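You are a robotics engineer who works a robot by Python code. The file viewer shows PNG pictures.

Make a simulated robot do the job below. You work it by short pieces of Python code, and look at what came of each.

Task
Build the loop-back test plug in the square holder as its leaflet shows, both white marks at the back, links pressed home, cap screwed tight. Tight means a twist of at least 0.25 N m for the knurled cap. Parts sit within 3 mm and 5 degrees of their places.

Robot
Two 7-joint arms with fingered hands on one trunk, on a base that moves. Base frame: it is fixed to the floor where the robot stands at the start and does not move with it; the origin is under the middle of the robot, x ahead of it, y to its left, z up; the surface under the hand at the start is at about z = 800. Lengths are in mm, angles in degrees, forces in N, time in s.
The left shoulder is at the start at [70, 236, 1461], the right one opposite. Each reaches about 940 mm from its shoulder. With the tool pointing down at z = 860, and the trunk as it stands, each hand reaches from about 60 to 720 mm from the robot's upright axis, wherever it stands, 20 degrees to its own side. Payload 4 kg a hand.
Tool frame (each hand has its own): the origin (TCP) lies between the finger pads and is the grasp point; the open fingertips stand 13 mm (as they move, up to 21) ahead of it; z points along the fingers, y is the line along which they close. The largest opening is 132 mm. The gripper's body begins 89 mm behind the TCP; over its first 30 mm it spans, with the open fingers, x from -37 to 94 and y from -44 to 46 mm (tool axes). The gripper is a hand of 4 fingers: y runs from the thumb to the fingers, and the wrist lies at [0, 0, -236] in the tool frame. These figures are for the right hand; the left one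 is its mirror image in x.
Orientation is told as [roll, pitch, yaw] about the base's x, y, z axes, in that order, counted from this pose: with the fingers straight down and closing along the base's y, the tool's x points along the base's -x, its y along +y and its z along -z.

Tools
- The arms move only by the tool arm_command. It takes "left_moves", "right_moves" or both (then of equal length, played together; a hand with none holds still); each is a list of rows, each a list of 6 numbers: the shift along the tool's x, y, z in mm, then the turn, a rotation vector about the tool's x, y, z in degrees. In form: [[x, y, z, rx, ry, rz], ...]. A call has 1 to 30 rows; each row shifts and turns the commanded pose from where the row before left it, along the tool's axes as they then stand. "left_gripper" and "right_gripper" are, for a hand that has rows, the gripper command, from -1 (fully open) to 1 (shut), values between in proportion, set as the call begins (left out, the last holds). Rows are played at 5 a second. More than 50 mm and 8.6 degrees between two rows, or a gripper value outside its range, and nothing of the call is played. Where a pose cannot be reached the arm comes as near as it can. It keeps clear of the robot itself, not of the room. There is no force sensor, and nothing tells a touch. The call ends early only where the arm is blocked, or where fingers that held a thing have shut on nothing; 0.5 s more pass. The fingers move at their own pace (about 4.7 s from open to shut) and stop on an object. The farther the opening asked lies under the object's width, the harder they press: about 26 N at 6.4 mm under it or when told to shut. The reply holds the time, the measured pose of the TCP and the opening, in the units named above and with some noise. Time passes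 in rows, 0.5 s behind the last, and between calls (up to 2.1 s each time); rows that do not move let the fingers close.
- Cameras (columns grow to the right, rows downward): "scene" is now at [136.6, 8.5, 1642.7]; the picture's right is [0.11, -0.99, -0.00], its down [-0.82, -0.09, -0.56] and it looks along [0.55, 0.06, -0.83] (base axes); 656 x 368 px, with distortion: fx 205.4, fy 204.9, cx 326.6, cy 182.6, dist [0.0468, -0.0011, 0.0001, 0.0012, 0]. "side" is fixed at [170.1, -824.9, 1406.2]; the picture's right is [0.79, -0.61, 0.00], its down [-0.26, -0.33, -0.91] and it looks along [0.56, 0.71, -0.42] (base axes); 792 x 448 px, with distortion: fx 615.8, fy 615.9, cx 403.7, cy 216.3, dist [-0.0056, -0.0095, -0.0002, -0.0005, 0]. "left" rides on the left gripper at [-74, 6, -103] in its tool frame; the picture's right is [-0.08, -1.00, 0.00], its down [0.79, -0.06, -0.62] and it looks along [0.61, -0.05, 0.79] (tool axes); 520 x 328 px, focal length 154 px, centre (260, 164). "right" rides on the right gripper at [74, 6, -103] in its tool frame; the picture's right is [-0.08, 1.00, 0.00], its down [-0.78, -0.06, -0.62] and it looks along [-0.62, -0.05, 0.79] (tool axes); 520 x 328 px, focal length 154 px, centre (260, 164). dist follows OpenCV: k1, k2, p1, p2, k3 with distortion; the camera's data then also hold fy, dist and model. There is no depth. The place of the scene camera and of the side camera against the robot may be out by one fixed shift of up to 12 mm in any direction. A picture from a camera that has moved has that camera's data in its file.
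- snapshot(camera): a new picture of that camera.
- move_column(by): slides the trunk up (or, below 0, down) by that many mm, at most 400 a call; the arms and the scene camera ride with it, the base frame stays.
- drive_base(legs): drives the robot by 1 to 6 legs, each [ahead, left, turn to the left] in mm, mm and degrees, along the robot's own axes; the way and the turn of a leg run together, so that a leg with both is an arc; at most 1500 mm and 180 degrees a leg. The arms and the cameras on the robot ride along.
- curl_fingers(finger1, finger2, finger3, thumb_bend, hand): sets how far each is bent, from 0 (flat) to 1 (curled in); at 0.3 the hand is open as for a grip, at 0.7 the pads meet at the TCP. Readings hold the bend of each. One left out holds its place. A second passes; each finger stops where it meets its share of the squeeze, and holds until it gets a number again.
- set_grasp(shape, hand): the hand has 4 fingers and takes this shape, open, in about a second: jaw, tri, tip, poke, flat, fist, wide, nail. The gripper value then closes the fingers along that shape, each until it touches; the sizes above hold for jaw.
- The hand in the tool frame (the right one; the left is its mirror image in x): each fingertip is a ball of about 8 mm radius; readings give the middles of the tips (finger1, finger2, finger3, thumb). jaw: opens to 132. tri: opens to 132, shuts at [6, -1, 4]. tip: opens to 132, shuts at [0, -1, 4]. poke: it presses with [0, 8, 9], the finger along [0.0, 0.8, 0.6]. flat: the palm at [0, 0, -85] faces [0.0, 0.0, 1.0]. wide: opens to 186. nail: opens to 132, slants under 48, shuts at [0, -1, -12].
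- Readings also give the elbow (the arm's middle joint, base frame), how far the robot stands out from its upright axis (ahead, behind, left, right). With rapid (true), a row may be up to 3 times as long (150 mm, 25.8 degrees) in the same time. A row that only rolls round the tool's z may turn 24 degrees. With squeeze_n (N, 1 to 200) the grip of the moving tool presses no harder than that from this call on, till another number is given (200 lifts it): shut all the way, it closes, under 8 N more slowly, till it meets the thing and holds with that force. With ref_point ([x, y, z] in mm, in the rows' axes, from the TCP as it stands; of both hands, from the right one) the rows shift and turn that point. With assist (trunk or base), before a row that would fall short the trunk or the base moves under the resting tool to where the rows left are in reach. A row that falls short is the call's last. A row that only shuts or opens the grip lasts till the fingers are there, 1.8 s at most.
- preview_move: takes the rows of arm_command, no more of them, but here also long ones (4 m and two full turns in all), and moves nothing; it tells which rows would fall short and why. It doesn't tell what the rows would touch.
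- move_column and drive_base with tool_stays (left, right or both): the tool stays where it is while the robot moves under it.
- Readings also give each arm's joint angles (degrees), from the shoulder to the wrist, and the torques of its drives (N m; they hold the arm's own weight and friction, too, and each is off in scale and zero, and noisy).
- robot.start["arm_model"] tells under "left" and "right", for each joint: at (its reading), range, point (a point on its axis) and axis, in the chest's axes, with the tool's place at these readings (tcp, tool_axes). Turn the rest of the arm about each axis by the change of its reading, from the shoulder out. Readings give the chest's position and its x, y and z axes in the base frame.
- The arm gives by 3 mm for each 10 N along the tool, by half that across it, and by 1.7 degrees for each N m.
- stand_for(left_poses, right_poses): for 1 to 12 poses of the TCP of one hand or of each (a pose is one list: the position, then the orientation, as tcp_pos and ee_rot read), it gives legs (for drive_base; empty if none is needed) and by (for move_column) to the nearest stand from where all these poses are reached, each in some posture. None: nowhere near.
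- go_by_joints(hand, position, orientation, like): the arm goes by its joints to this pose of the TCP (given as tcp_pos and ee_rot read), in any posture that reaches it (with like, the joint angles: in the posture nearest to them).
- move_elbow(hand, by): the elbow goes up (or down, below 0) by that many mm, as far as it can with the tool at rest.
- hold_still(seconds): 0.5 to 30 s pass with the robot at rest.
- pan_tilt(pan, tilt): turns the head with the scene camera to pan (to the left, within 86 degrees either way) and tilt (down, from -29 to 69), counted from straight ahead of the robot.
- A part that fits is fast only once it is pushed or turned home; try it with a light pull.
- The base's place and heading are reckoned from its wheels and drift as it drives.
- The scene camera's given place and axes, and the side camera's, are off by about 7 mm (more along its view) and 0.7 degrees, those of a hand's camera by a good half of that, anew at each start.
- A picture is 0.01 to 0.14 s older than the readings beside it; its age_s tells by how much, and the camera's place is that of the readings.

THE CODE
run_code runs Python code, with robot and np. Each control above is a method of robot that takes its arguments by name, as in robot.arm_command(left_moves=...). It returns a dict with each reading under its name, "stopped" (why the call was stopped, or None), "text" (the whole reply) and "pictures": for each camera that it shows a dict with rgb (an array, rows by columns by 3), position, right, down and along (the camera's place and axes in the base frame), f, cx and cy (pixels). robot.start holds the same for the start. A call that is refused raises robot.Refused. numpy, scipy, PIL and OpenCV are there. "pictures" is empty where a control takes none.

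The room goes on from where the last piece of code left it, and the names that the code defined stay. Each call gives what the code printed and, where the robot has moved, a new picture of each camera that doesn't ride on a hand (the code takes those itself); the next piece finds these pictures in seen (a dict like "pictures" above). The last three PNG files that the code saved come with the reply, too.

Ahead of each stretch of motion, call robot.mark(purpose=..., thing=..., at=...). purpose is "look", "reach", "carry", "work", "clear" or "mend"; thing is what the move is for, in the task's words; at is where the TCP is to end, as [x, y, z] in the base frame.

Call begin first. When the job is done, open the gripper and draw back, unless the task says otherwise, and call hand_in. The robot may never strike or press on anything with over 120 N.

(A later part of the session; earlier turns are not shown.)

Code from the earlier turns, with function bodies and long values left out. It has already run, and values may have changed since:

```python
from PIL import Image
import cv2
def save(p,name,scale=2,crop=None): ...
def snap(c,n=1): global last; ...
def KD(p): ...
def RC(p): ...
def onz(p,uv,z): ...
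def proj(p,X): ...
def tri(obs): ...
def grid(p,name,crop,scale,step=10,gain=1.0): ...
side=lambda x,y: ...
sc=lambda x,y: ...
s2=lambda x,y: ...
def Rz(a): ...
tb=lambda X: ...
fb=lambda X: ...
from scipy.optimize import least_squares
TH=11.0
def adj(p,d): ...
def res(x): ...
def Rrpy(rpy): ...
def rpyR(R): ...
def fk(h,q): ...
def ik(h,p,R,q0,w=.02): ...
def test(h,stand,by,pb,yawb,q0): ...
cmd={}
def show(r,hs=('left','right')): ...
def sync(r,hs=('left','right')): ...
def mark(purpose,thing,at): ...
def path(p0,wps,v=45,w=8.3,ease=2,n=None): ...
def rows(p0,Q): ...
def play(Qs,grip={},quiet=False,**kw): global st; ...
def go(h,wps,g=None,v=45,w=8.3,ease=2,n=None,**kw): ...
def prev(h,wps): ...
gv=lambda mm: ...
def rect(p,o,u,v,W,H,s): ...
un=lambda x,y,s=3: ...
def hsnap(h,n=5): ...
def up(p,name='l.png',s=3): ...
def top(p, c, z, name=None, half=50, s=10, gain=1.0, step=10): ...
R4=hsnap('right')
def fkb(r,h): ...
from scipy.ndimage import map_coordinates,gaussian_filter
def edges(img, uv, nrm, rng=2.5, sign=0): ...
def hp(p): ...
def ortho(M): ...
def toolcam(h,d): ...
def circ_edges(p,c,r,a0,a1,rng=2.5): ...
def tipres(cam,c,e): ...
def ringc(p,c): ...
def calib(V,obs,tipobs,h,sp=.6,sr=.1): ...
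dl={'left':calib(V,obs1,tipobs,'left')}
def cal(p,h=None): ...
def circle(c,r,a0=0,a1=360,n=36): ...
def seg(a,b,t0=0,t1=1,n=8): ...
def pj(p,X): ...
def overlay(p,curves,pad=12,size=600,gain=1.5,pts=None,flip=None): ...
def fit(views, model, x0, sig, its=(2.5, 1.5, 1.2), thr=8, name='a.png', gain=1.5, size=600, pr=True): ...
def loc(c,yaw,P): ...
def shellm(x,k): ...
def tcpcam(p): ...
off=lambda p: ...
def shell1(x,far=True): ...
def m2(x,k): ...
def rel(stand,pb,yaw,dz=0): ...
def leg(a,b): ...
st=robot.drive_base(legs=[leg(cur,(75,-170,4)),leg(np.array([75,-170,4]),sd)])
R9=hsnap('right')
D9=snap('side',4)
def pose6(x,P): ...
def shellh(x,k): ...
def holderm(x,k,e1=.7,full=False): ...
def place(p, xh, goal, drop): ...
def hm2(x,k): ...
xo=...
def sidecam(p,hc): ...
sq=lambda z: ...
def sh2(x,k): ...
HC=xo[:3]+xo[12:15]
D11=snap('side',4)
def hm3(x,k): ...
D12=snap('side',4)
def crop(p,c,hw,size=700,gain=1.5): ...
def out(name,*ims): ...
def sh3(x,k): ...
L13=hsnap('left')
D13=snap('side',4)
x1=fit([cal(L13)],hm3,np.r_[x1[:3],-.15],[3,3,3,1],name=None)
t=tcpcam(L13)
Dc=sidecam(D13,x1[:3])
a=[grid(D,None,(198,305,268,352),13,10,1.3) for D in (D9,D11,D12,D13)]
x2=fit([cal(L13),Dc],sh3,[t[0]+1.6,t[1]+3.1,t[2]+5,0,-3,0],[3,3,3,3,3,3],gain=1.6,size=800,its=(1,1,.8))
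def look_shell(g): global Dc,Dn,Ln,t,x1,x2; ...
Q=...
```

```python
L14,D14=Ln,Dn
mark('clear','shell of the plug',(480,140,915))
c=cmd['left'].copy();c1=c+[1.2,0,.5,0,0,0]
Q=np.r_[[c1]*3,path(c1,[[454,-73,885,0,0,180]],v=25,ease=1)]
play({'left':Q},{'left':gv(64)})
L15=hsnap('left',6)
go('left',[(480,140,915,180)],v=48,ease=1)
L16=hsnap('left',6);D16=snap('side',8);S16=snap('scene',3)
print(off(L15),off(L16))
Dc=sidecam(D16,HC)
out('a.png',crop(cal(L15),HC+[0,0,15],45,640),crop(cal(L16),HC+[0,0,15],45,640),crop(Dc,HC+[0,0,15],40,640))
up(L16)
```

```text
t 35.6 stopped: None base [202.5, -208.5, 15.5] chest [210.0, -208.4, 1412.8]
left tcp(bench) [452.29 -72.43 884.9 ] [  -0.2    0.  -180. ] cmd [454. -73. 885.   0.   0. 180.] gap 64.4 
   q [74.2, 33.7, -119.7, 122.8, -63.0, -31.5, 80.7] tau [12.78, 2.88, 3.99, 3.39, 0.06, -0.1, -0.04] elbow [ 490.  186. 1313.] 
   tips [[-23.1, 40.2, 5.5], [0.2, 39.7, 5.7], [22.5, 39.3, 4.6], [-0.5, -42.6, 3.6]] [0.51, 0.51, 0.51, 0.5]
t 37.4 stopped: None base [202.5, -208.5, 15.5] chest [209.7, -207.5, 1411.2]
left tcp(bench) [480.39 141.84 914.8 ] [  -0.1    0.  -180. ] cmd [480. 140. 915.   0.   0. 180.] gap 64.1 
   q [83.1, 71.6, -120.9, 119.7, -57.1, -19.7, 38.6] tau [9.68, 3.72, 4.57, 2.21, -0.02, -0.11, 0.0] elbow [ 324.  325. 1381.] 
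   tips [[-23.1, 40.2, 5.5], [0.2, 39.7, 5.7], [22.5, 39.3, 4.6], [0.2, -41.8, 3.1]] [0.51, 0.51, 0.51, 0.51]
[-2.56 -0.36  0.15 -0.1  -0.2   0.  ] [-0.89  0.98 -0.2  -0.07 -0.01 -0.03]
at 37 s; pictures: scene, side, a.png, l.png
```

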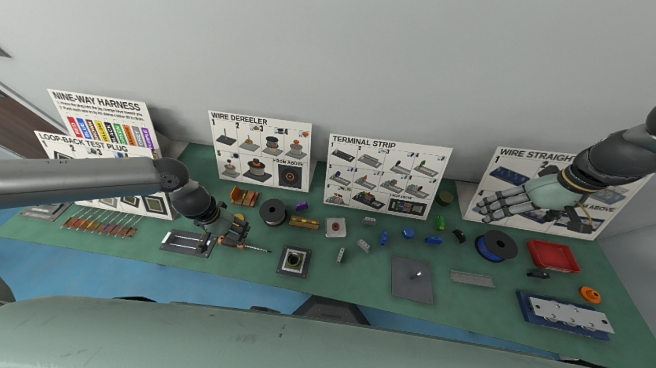

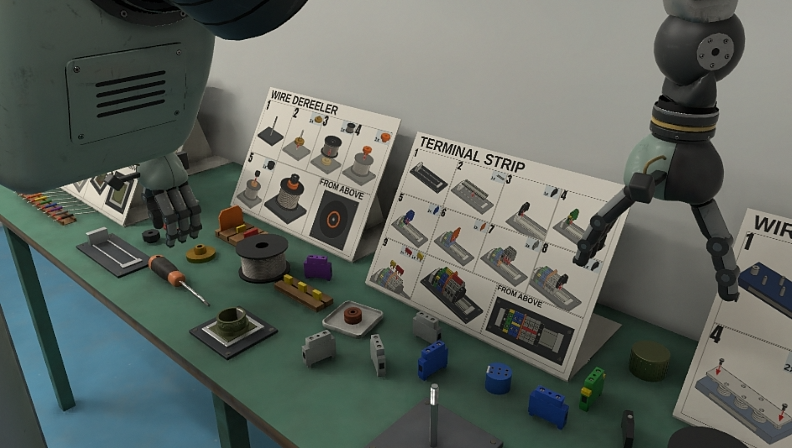

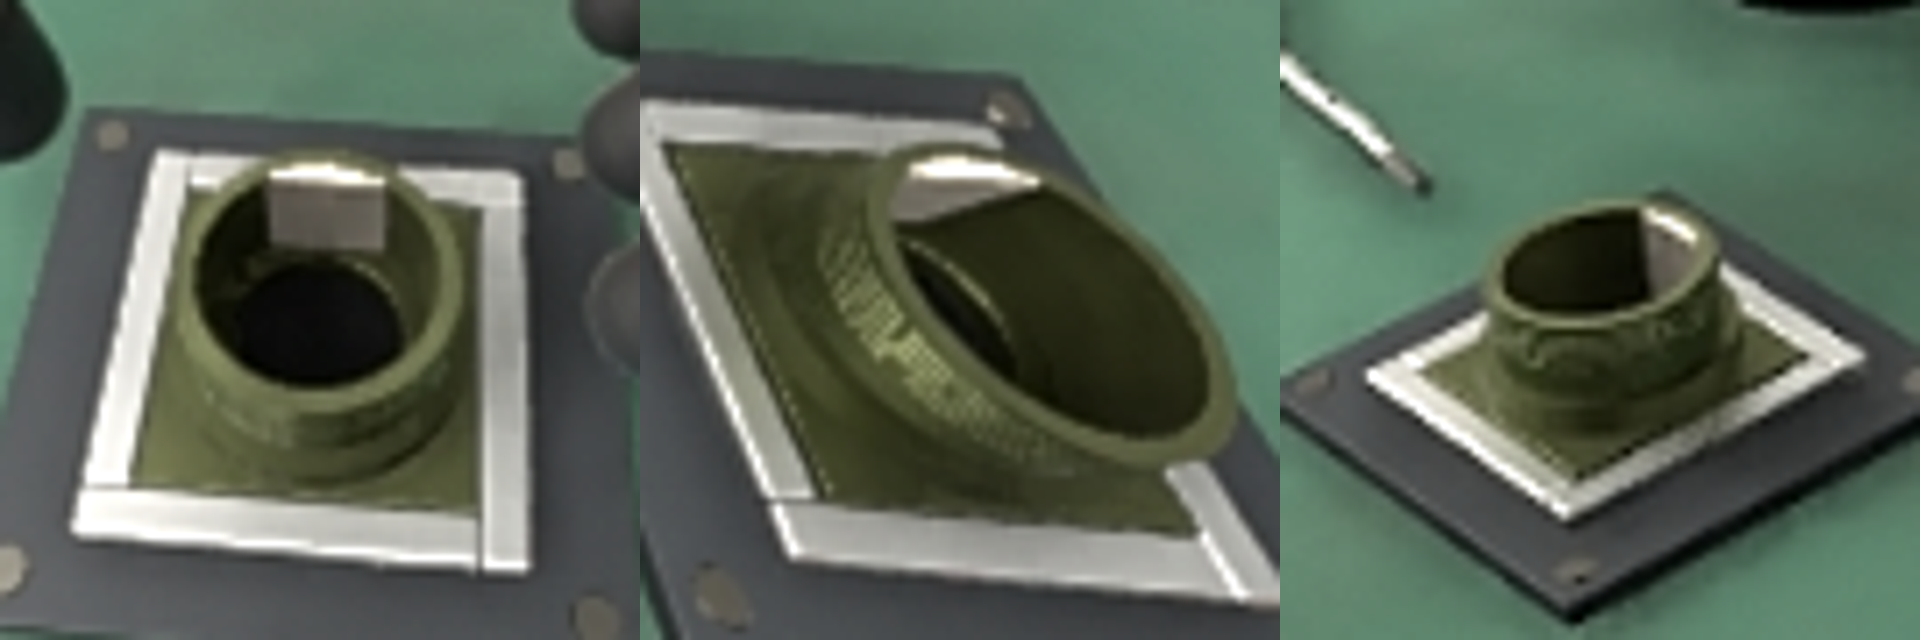

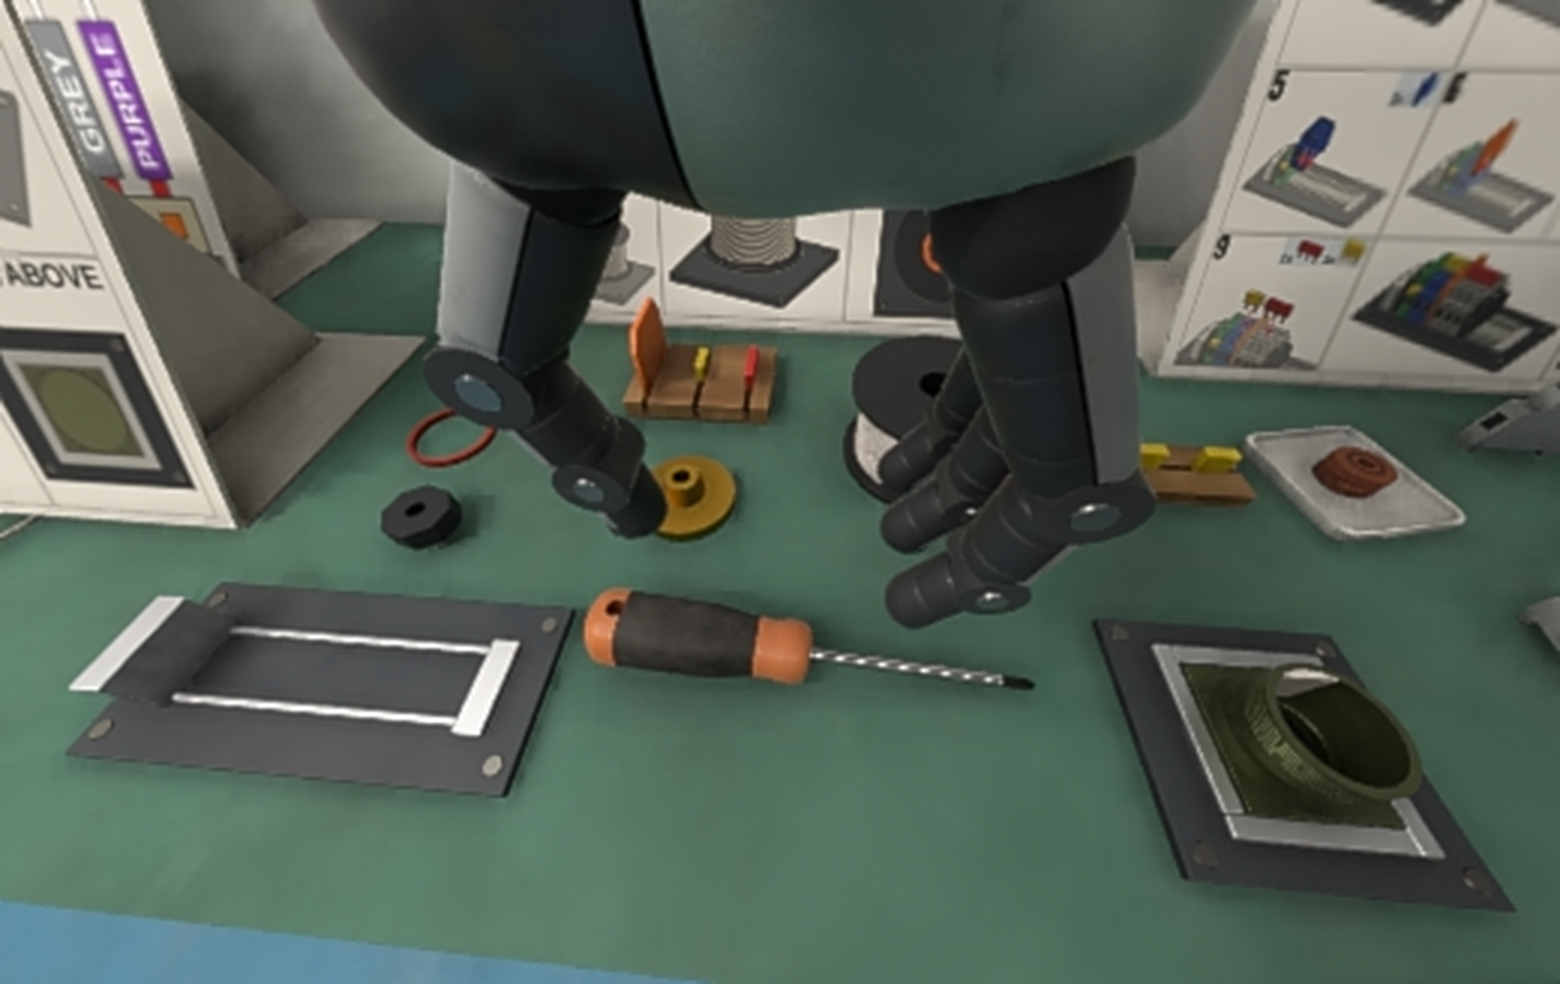

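```python
HC=np.array([453.3,-70.2,804.5]);HY=-.1
def fitc(views,model,x0,sig,csig,its=(2.5,1.5,1.2),thr=8,name='a.png',gain=1.5,size=600,pr=True,c0=None):
    # like fit, with a 6-dof correction for every view
    n=len(x0);nv=len(views);x0=np.r_[x0,np.zeros(6*nv)];x=x0.copy();sig=np.r_[sig,np.ravel([[a]*3+[b]*3 for a,b in csig])]
    if c0 is not None: x[n:]=np.ravel(c0)
    cams=lambda x:[adj(p,x[n+6*k:n+6*k+6]) for k,p in enumerate(views)]
    for rg in its:
        M=[]
        for k,p in enumerate(cams(x)):
            m=[]
            for c in model(x,k):
                u=pj(p,c);t=np.gradient(u,axis=0);nn=np.c_[t[:,1],-t[:,0]];nn/=np.linalg.norm(nn,axis=1)[:,None]
                a=np.floor(u.min(0)-10).astype(int).clip(0);b=np.ceil(u.max(0)+10).astype(int)
                e,s=edges(p.get('feat',p['rgb'])[a[1]:b[1],a[0]:b[0]],u-a,nn,rg);m.append((e+a,nn,(s>thr)*1.))
            M.append([np.concatenate(z) for z in zip(*m)])
        def f(x):
            r=[(x-x0)/sig]
            for k,p in enumerate(cams(x)):
                e,nn,w=M[k];r.append(w*((pj(p,np.vstack(model(x,k)))-e)*nn).sum(1)/.3)
            return np.concatenate(r)
        def loss(z):
            o=np.array([np.log1p(z),1/(1+z),-1/(1+z)**2]);o[0,:len(x0)]=z[:len(x0)];o[1,:len(x0)]=1;o[2,:len(x0)]=0;return o
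        s=least_squares(f,x,loss=loss,x_scale=np.minimum(sig,1));x=s.x
    if pr: print('fit',x[:n],'rms px %.2f'%(.3*np.sqrt(np.mean(s.fun[len(x):]**2))),'\n',x[n:].reshape(-1,6))
    if name: out(name,*[overlay(p,model(x,k),size=size,gain=gain,pts=M[k][0][M[k][2]>0]) for k,p in enumerate(cams(x))])
    return x[:n],cams(x)
def hold_curves(g):
    ao,ai,h,px,py=g[:5];T=lambda P:loc(HC,HY,P);D={}
    for n,r in dict(f=180,l=90,b=0,r=270).items():
        S=lambda a,b,z,t0=.06,t1=.94:T(seg((a,-b,z),(a,b,z),t0,t1,21)@Rz(r).T)
        a,b=(px,py) if n in 'fb' else (py,px)
        D['o'+n]=S(ao,ao,h);D['i'+n]=S(ai,ai,h);D['p'+n]=S(a,b,0);D['q'+n]=S(a,b,-4)
    return D
def jm(x,k):
    D=hold_curves(x);c=HC+x[5:8];ro,ri=x[8:10]
    ks=[['of','ol','or','if','il','ir','qf','pl','pb'],['of','ol','if','il','qf','ql','pb'],['of','or','if','ir','qf','qr']][k]
    cs=[D[q] for q in ks]+[circle(c,ro,25,335),circle(c,ri,35,325)]
    if k==1: cs+=[D['pr'][:6],D['ob'][8:]]
    if k==2: cs+=[D['pb'][:12],D['pl'][12:],D['ob'][:9],D['ol'][15:]]
    return cs
c15=fitc([cal(L15)],lambda x,k:jm(np.r_[xo[4:9],0,0,30,23,20],0)[:-2],[0],[1],[(1,.15)],name=None)[1][0]
c16=fitc([cal(L16)],lambda x,k:jm(np.r_[xo[4:9],0,0,30,23,20],1)[:7],[0],[1],[(1,.15)],name=None,its=(3,2,1.2))[1][0]
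G,cs=fitc([c15,c16,sidecam(D16,HC)],jm,np.r_[xo[4:9],-.3,0,30,23.4,20],[1]*5+[1,1,3,1,1],[(1,.15),(1,.15),(2,.1)],its=(1.3,1,1),size=640)
```

```text
fit [0.] rms px 0.22 
 [[-0.15  0.24  0.75  0.07  0.11  0.01]]
fit [0.] rms px 0.25 
 [[-0.21  0.   -0.13  0.08 -0.03  0.03]]
fit [36.68 29.04  5.33 50.15 55.21 -0.38 -0.27 30.91 23.1  19.66] rms px 0.19 
 [[-0.24 -0.06 -0.81 -0.05  0.06  0.  ]
 [ 0.47  0.12 -0.38  0.01  0.01 -0.01]
 [-0.82 -0.76  1.41 -0.05  0.02 -0.02]]
at 37 s; pictures: a.png
```

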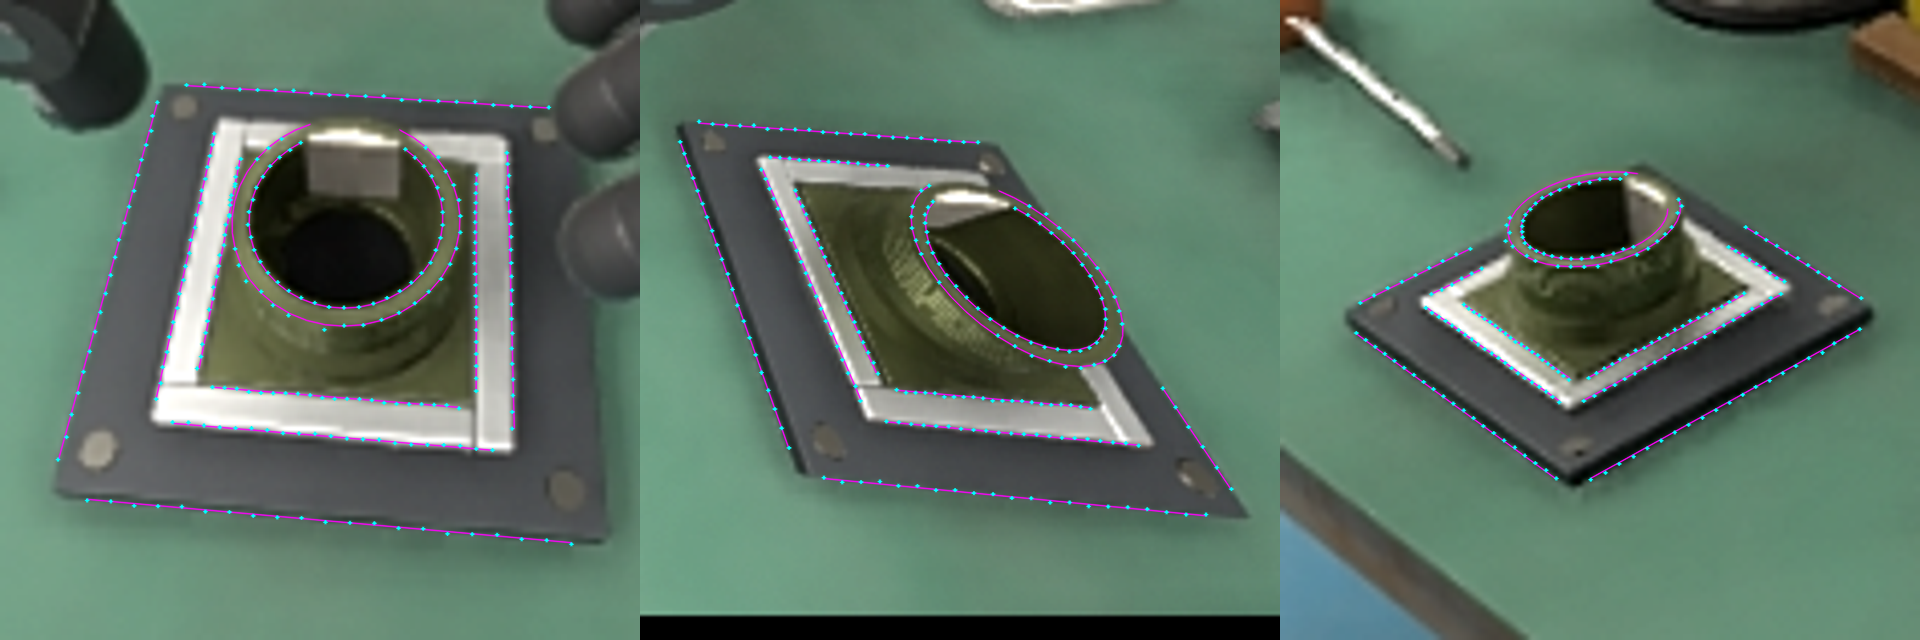

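```python
SIDE={k:v for k,v in cs[2].items() if k!='rgb'}
def sside(n=5):
    q=dict(SIDE);q['rgb']=snap('side',n)['rgb'];return q
RIM=HC+G[5:8]
def autotips(p,h,tips,d,spans):
    tc=toolcam(h,d);o=[]
    for c,(a0,a1) in zip(tips,spans):
        u=proj(tc,c);r=8.3*153.7/((np.array(c)-tc['position'])@tc['along'])*1.05
        o.append((c,circ_edges(p,u,r,a0,a1,3)))
    return o
def showtips(p,h,tob,d,name):
    tc=toolcam(h,d);im=cv2.resize(np.clip(p['rgb'][90:200,150:380]*1.6,0,255).astype(np.uint8),None,fx=7,fy=7,interpolation=cv2.INTER_CUBIC)
    T=lambda u:((np.array(u)-[150,90]+.5)*7).round().astype(np.int32)
    for c,e in tob:
        v=np.array(c)-tc['position'];v/=np.linalg.norm(v);a=np.cross(v,[1,0,0]);a/=np.linalg.norm(a);b=np.cross(v,a);th=np.linspace(0,6.3,40)[:,None]
        cv2.polylines(im,[T(proj(tc,np.array(c)+8.3*(a*np.cos(th)+b*np.sin(th))))],False,(255,0,255))
        for q in e: cv2.circle(im,tuple(int(z) for z in T(q)),2,(0,255,255),-1)
    Image.fromarray(im).save(name)
rt=[(23,74,5),(0,74,5),(-23,74,5),(0,-75.6,4.3)]
tobR=autotips(R4,'right',rt,np.zeros(6),[(170,260),(160,250),(160,240),(-100,10)])
showtips(R4,'right',tobR,np.zeros(6),'a.png')
dl['right']=np.zeros(6)
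Image.fromarray(np.hstack([top(cal(R9),(620,-480),830,half=130,s=3.4,step=20),top(cs[2],(620,-480),826,half=130,s=3.4,step=20)])).save('b.png')
def chestpose(h,pb):
    A=np.array(st['chest axes']).T
    return A.T@(fb(pb[:3])-st['chest position']),A.T@Rz(TH)@Rrpy(pb[3:])
q0=np.array(st['right_joint angles'])
for pb in [(590,-490,1000,0,0,114.5)]:
    q1,e=ik('right',*chestpose('right',np.array(pb)),np.array([70,58,-90,110,-75,-10,-60.]));print(q1,e)
    for s in np.linspace(0,1,9):
        r=dict(st);r['right_joint angles']=q0+s*(q1-q0);print(fkb(r,'right'))
```

```text
[ 75.04  59.08 -90.77 120.27 -82.   -13.47 -49.91] 0.0019067157834841816
(array([ 623.67, -660.59, 1077.13]), array([ 0.02, -0.09,  4.32]))
(array([ 593.79, -701.46, 1070.79]), array([-0.25, -0.58,  7.93]))
(array([ 566.27, -708.26, 1049.67]), array([ 1.85, -0.74, 14.2 ]))
(array([ 549.16, -685.4 , 1022.28]), array([ 5.16, -1.7 , 23.75]))
(array([ 544.12, -641.83,  998.11]), array([ 7.99, -3.98, 36.75]))
(array([ 548.22, -589.28,  983.42]), array([ 8.69, -6.95, 53.04]))
(array([ 557.65, -539.96,  979.76]), array([ 6.48, -8.66, 72.24]))
(array([ 570.98, -504.44,  985.62]), array([ 2.55, -6.75, 93.3 ]))
(array([ 590.03, -490.02,  999.98]), array([  0. ,  -0. , 114.5]))
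at 37 s; pictures: a.png, b.png
```

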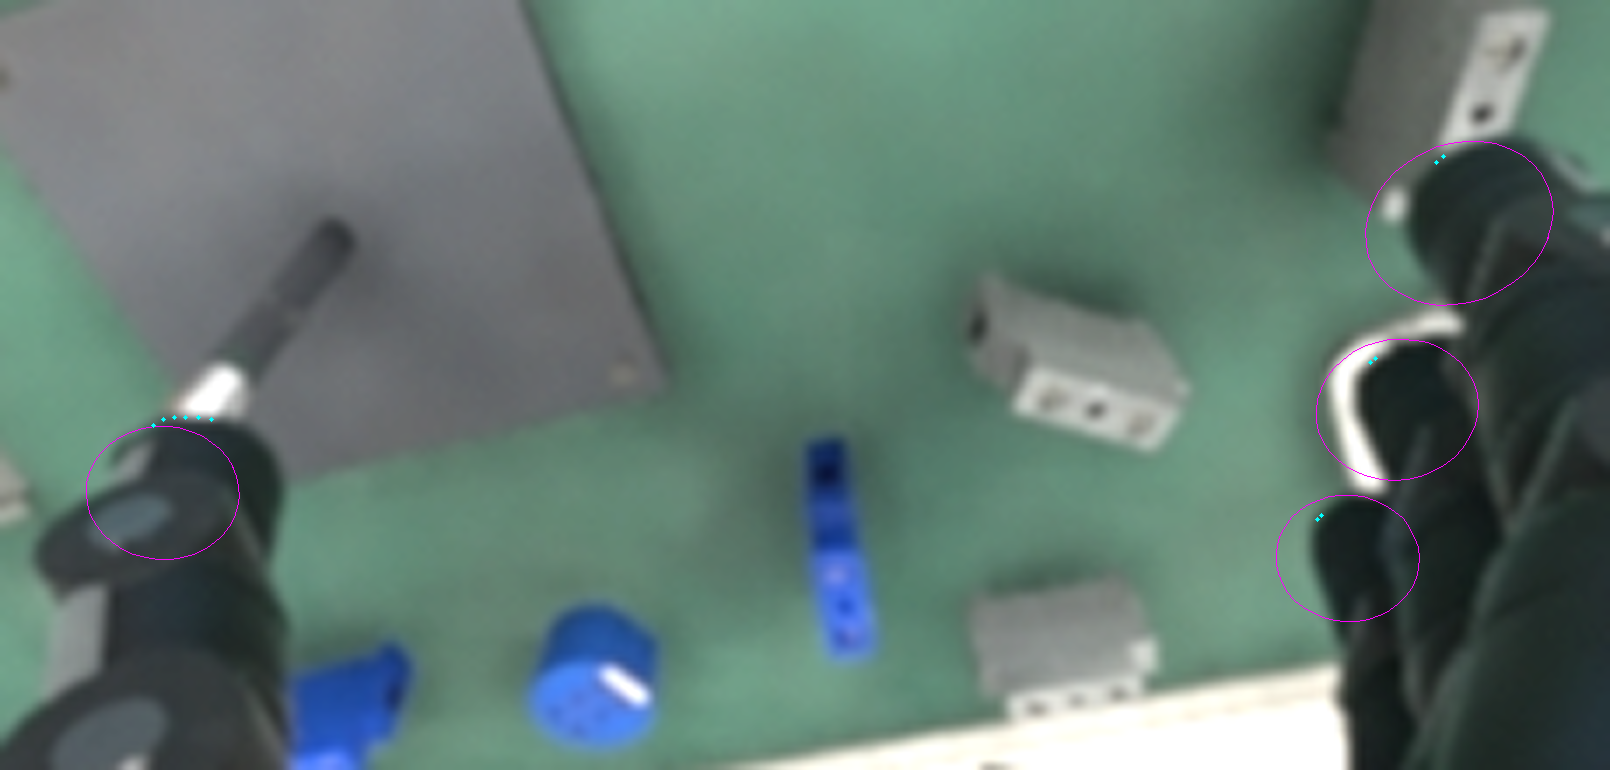

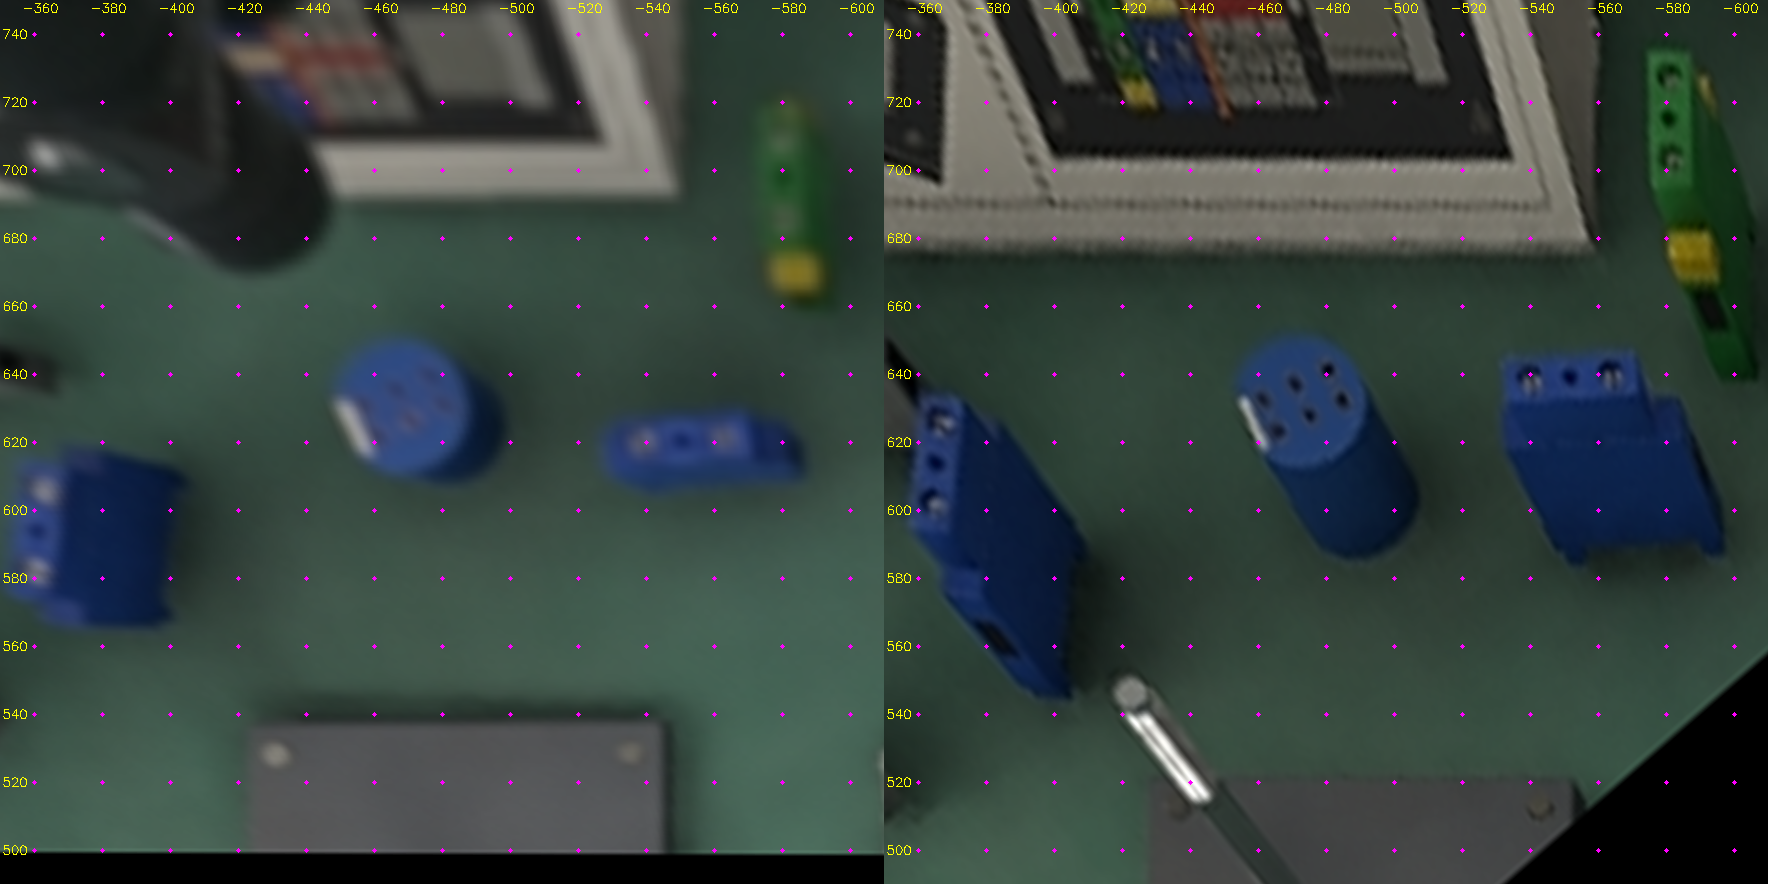

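```python
d=np.array([-4.3,.8,0,0,0,0.])
for i in range(2):
    tobR=autotips(R9,'right',rt,d,[(170,260),(160,250),(160,240),(-100,10)])
    s=least_squares(lambda d:np.concatenate([d/[4,4,4,.3,.3,.3]]+[tipres(toolcam('right',d),c,e)-r for (c,e),r in zip(tobR,[8,8,8,8.5])]),d);d=s.x
print(d);dl['right']=d
pb=np.array([605,-483,985,0,0,114.5])
q1,e=ik('right',*chestpose('right',pb),np.array([75,56,-96,115,-75,-10,-55.]));print(q1,e)
mark('reach','blue insert',pb)
st=robot.go_by_joints(hand='right',position=[float(v) for v in fb(pb[:3])],orientation=[0,0,pb[5]+TH],like=[float(v) for v in q1])
cmd['right']=pb.copy();show(st,['right'])
R10=hsnap('right');up(R10,'r.png');print(off(R10))
```

```text
[-4.75  1.24 -1.35  0.03 -0.13  0.09]
[ 77.62  56.29 -96.16 116.14 -78.1  -13.37 -51.38] 0.0006263449480809724
t 42.8 stopped: None base [202.5, -208.5, 15.5] chest [208.5, -206.9, 1411.4]
right tcp(bench) [ 605.38 -482.88  984.3 ] [  0.2   0.1 114.2] cmd [ 605.  -483.   985.     0.     0.   114.5] gap 131.8 
   q [78.1, 56.5, -96.8, 116.9, -77.9, -13.5, -50.7] tau [19.22, 1.5, 9.51, 2.96, -0.07, 0.02, -0.01] elbow [ 481. -727. 1363.] 
   tips [[22.8, 74.7, 4.7], [-1.2, 74.2, 4.5], [-22.7, 73.5, 4.3], [0.8, -74.7, 4.1]] [0.3, 0.3, 0.3, 0.3]
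[-0.35 -0.23 -0.07  0.03  0.05 -0.16]
at 43 s; pictures: scene, side, r.png
```

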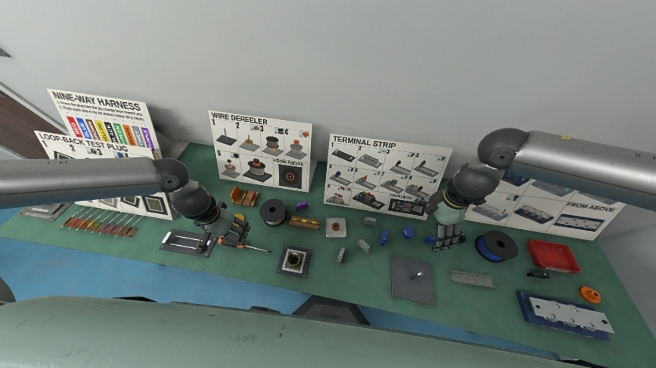

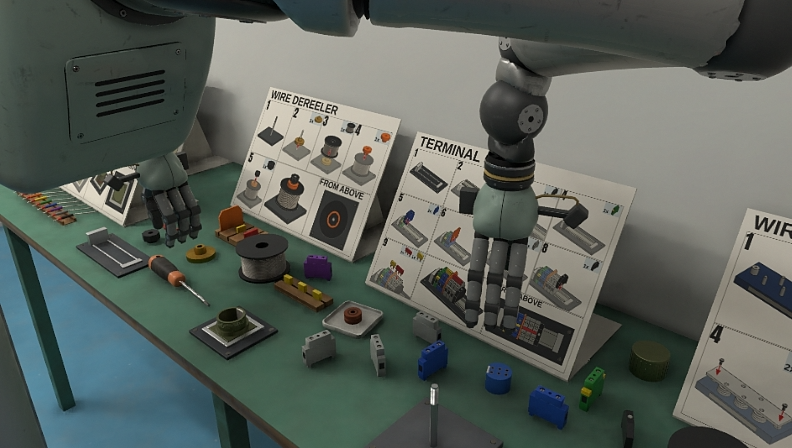

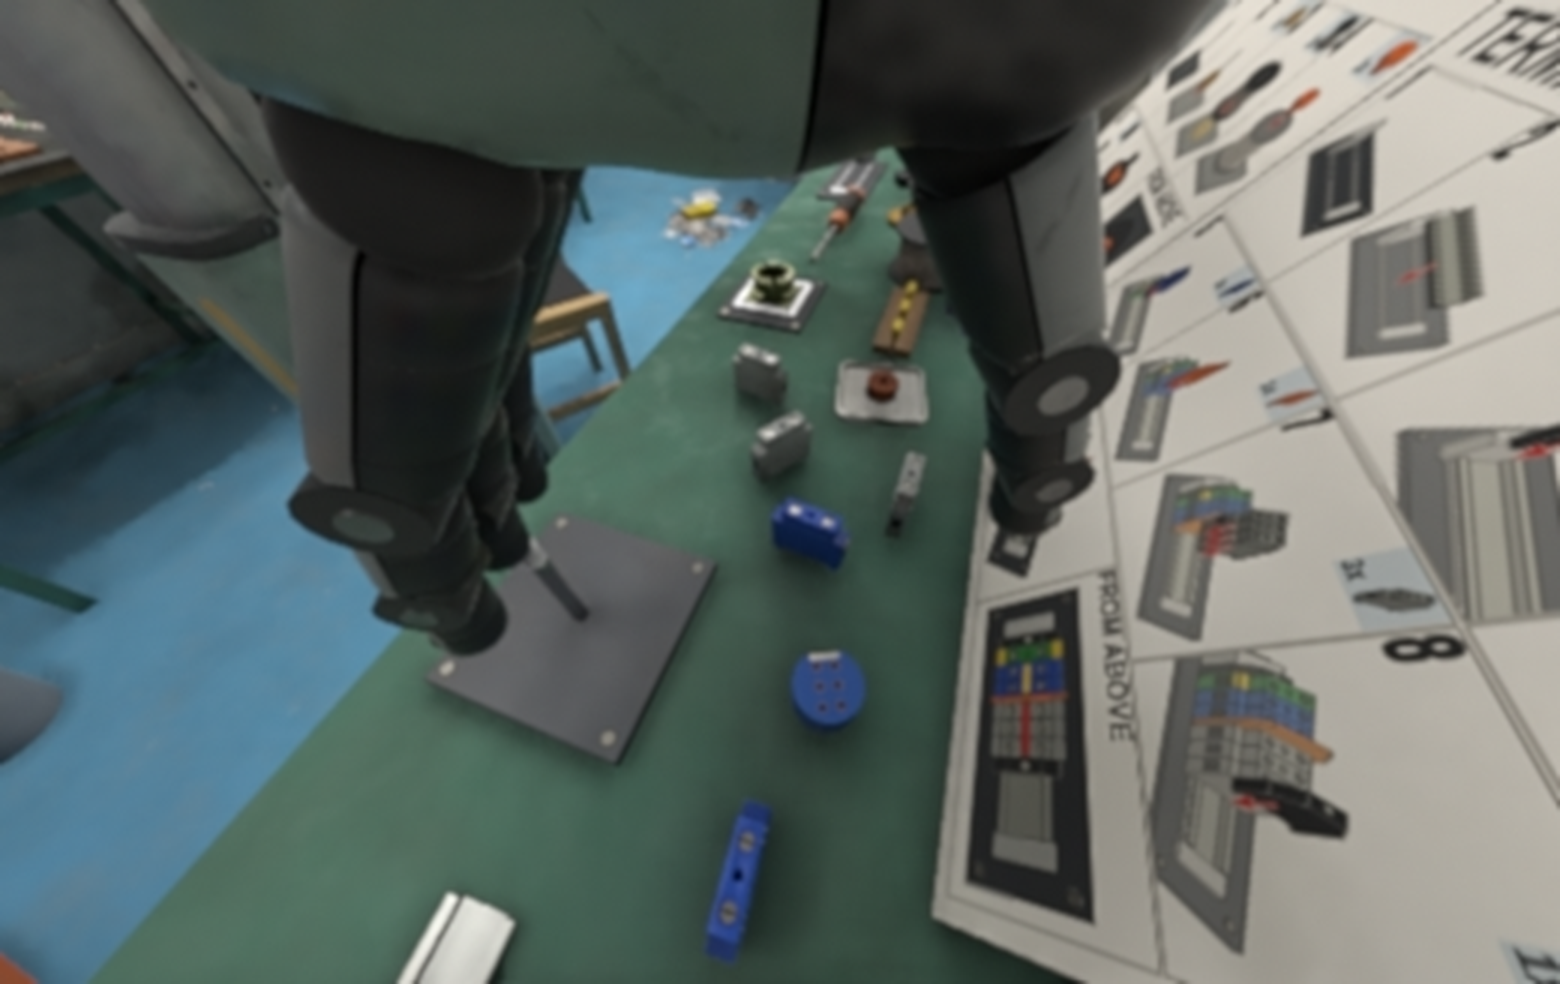

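```python
def blob(p,uv,rng=1.8,sg=.7,ch=2):
    x0,y0=int(uv[0])-10,int(uv[1])-10
    im=p['rgb'][y0:y0+21,x0:x0+21].astype(float);im=im@[.3,.59,.11] if ch is None else (im@[.3,.59,.11]+.3*im[...,2])
    im=gaussian_filter(im,sg)
    g=np.arange(-rng,rng+.01,.05);X,Y=np.meshgrid(uv[0]+g,uv[1]+g)
    v=map_coordinates(im,[Y-y0,X-x0],order=3);i=np.unravel_index(v.argmin(),v.shape)
    ok=0<i[0]<len(g)-1 and 0<i[1]<len(g)-1
    return np.array([X[i],Y[i]]),ok
def holes(a=10.5,b=10): return np.array([(i*a,j*b/2,0) for i in (1,0,-1) for j in (1,-1)],float)
Ds=sside(6)
hu=[blob(R10,un(*q))[0] for q in [(817,666),(835,664),(820,686),(838,685),(822,707),(840,705)]]
hs=[blob(Ds,q)[0] for q in [(490.9,371.7),(492,367.3),(498.2,372.9),(499.3,368.6),(505.5,374.2),(506.6,370)]]
for a,b in zip(hu,hs):
    X,e=tri([(cal(R10),a),(Ds,b)]);print(tb(X),e)
for z in (826,):
    for p,h in ((cal(R10),hu),(Ds,hs)):
        X=tb(onz(p,h,z));d=X[:2].mean(0)-X[4:].mean(0);e=(X[::2]-X[1::2]).mean(0);print(X.mean(0),np.degrees(np.arctan2(d[1],d[0])),np.linalg.norm(d)/2,np.linalg.norm(e))
c=tb(onz(cal(R10),hu,826)).mean(0)
tg=np.array([c[0],c[1],868,0,0,114.5])
mark('reach','blue insert',(c[0],c[1],825))
go('right',[tg-[8,3,-50,0,0,0],tg],g=gv(56),v=20,n=11)
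R11=hsnap('right');up(R11,'r.png');print(off(R11))
```

```text
[ 625.55 -465.48  823.78] [array([-0.01,  0.69]), array([0.68, 0.36])]
[ 635.   -461.23  823.75] [array([-0.01,  0.81]), array([0.79, 0.42])]
[ 630.5  -474.72  823.67] [array([0.  , 0.72]), array([0.69, 0.33])]
[ 639.3  -470.73  823.97] [array([0.01, 0.84]), array([0.8 , 0.38])]
[ 634.95 -484.62  823.86] [array([0.02, 0.9 ]), array([0.85, 0.36])]
[ 644.24 -480.01  823.44] [array([0.03, 0.72]), array([0.67, 0.29])]
[ 635.27 -474.65  826.  ] 116.28822961647336 10.467540398829465 10.014626997168548
[ 632.47 -472.93  826.  ] 115.34183472282564 10.531321418110895 10.068402808772749
t 45.3 stopped: None base [202.5, -208.5, 15.5] chest [208.7, -206.8, 1411.2]
right tcp(bench) [ 635.52 -474.07  865.4 ] [  0.3   0.1 114.2] cmd [ 635.27 -474.65  868.      0.      0.    114.5 ] gap 56.7 
   q [70.2, 47.2, -105.3, 97.6, -61.7, -17.1, -62.1] tau [21.75, 2.19, 8.83, 3.29, 0.03, -0.05, 0.06] elbow [ 508. -689. 1317.] 
   tips [[22.9, 35.2, 4.6], [0.3, 35.9, 5.0], [-22.9, 36.1, 4.1], [0.2, -37.8, 3.7]] [0.53, 0.53, 0.53, 0.53]
[ 0.25  0.66 -1.49  0.11  0.06 -0.11]
at 45 s; pictures: scene, side, r.png
```

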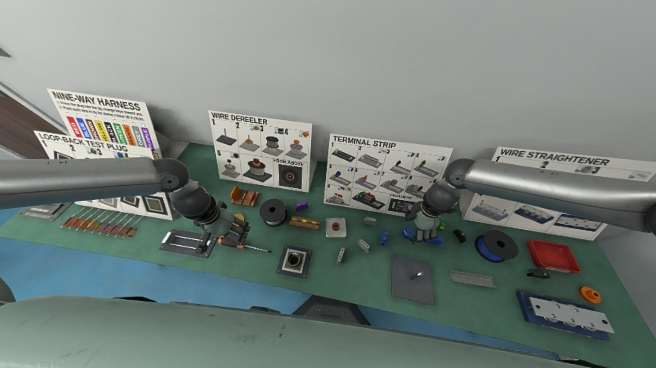

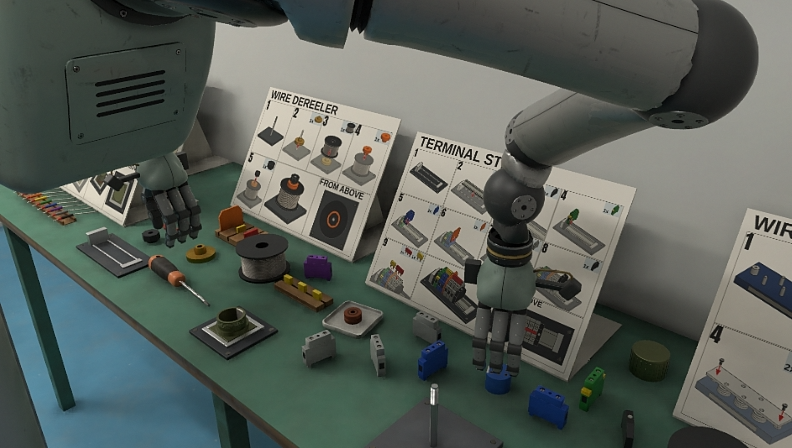

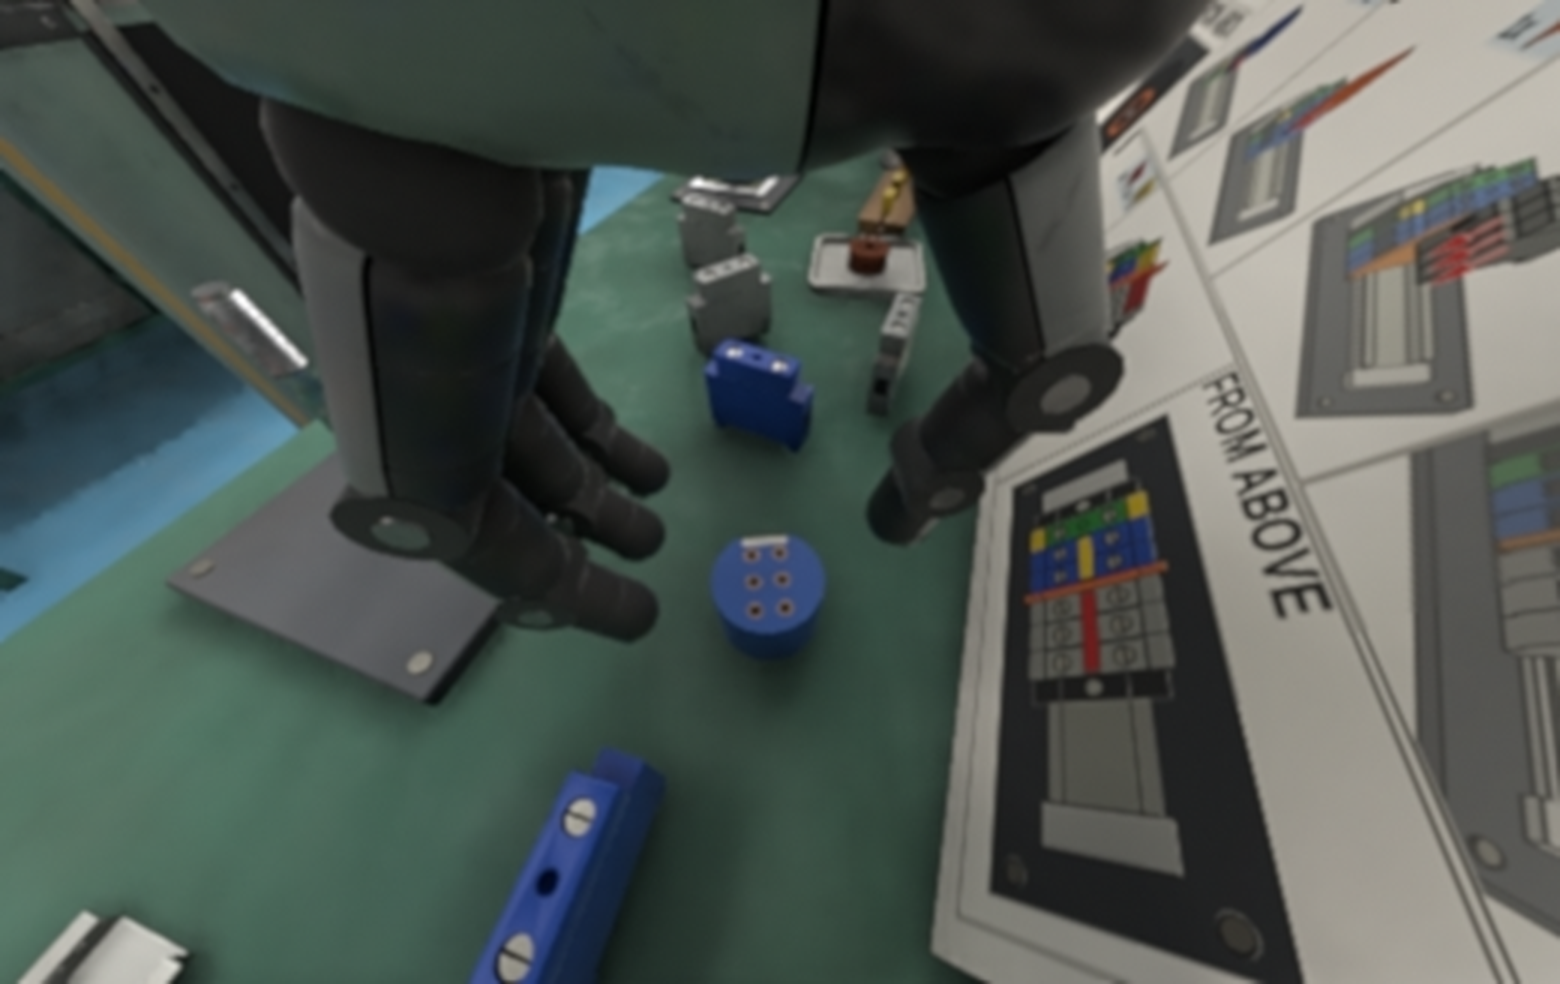

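```python
def bblob(p,uv,sg=1.3,rng=2.2):
    q=dict(p);q['rgb']=255-p['rgb'];return blob(q,uv,rng,sg,None)[0]
h11=[blob(R11,un(*q),ch=None)[0] for q in [(752,555),(780,553),(753,582),(782,579),(755,610),(785,607)]]
VR={'9':R9,'10':R10,'11':R11}
oR={'h%d'%i:{'10':hu[i],'11':h11[i]} for i in range(6)}
oR['scrA']={'9':bblob(R9,un(557,907)),'10':bblob(R10,un(608,739)),'11':bblob(R11,un(419,662),2)}
oR['scrB']={'9':bblob(R9,un(371,909)),'10':bblob(R10,un(697,568))}
oR['scrC']={'10':bblob(R10,un(447,668)),'11':bblob(R11,un(202,568),2)}
oR['t1']={'9':bblob(R9,un(601,728),1),'10':bblob(R10,un(747,842),2),'11':bblob(R11,un(579,818),3.5)}
oR['t2']={'9':blob(R9,un(618,727))[0],'10':blob(R10,un(738,876),sg=1.3)[0],'11':blob(R11,un(547,882),sg=2.2)[0]}
oR['terBR']={'9':un(637,625),'10':un(932,915),'11':un(932,949)}
oR['brown']={'9':blob(R9,un(87,758))[0],'10':blob(R10,un(883,379))[0]}
tobR2=autotips(R11,'right',[(23,35.7,4.9),(0,35.7,4.9),(-23,35.7,4.9),(0,-37.8,3.7)],dl['right'],[(140,290),(140,290),(140,290),(-110,20)])
dl['right']=calib(VR,oR,tobR+tobR2,'right',.7,.1)
showtips(R11,'right',tobR2,dl['right'],'b.png')
def fitholes(obs,x0,sig,a=10.5,b=10):
    H=holes(a,b);x0=np.array(x0,float)
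    def f(x): return np.concatenate([(x-x0)/sig]+[np.nan_to_num((pj(p,pose6(x,H))-np.array(h)).ravel())/.15 for p,h in obs])
    s=least_squares(f,x0);print('holes',s.x,'rms %.2f'%(.15*np.sqrt(np.mean(s.fun[6:]**2))));return s.x
xi=fitholes([(cal(R11),h11)],[635,-474,825,0,0,115],[5,5,5,.3,.3,5])
xi0=fitholes([(cal(R10),hu)],[635,-474,825,0,0,115],[5,5,5,.3,.3,5])
def insm(x,k):
    T=lambda P:loc(x[:3],xi[5],P);r,H=x[3:5]
    if k==0: return [T(circle((0,0,0),r,35,325,50)),T(circle((0,0,-H),r,120,240,20))]
    return [T(circle((0,0,0),r,35,325,50)),T(circle((0,0,-H),r,25,170,20))]
xx,cc=fitc([cal(R11),Ds],insm,np.r_[xi[:3],19,26],[2,2,2,1,3],[(.1,.01),(3,.01)],size=800)
```

```text
d [-4.4   0.69 -1.53 -0.36 -0.26 -0.02  7.84] sd [0.58 0.53 0.61 0.2  0.21 0.14 0.2 ] cost 13.836580836248837
[[-0.51  0.44  0.16 -0.07 -0.02 -0.  ]
 [-0.27  0.16  0.43  0.01 -0.02 -0.  ]
 [ 0.65  0.19  0.04 -0.02  0.02  0.03]]
h0 [ 626.23 -465.58  826.72]
h1 [ 635.56 -462.07  828.02]
h2 [ 631.01 -475.03  827.12]
h3 [ 639.83 -470.93  826.62]
h4 [ 635.5  -485.13  827.83]
h5 [ 644.35 -480.44  827.02]
scrA [ 530.43 -534.77  810.73]
scrB [ 529.92 -423.74  810.26]
scrC [ 422.63 -534.67  813.36]
t1 [ 620.2  -550.88  845.64]
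t2 [ 620.78 -562.33  846.88]
terBR [ 708.36 -546.69  802.68]
brown [ 609.04 -192.9   818.5 ]
holes [ 636.07 -472.94  826.61    0.02   -0.06  115.01] rms 0.09
holes [ 635.24 -473.25  826.24    0.02    0.01  115.87] rms 0.11
fit [ 635.96 -472.45  827.73   19.57   26.64] rms px 0.17 
 [[ 0.   -0.    0.01  0.    0.    0.  ]
 [ 2.65 -3.25 -0.46  0.    0.   -0.  ]]
at 45 s; pictures: b.png, a.png
```

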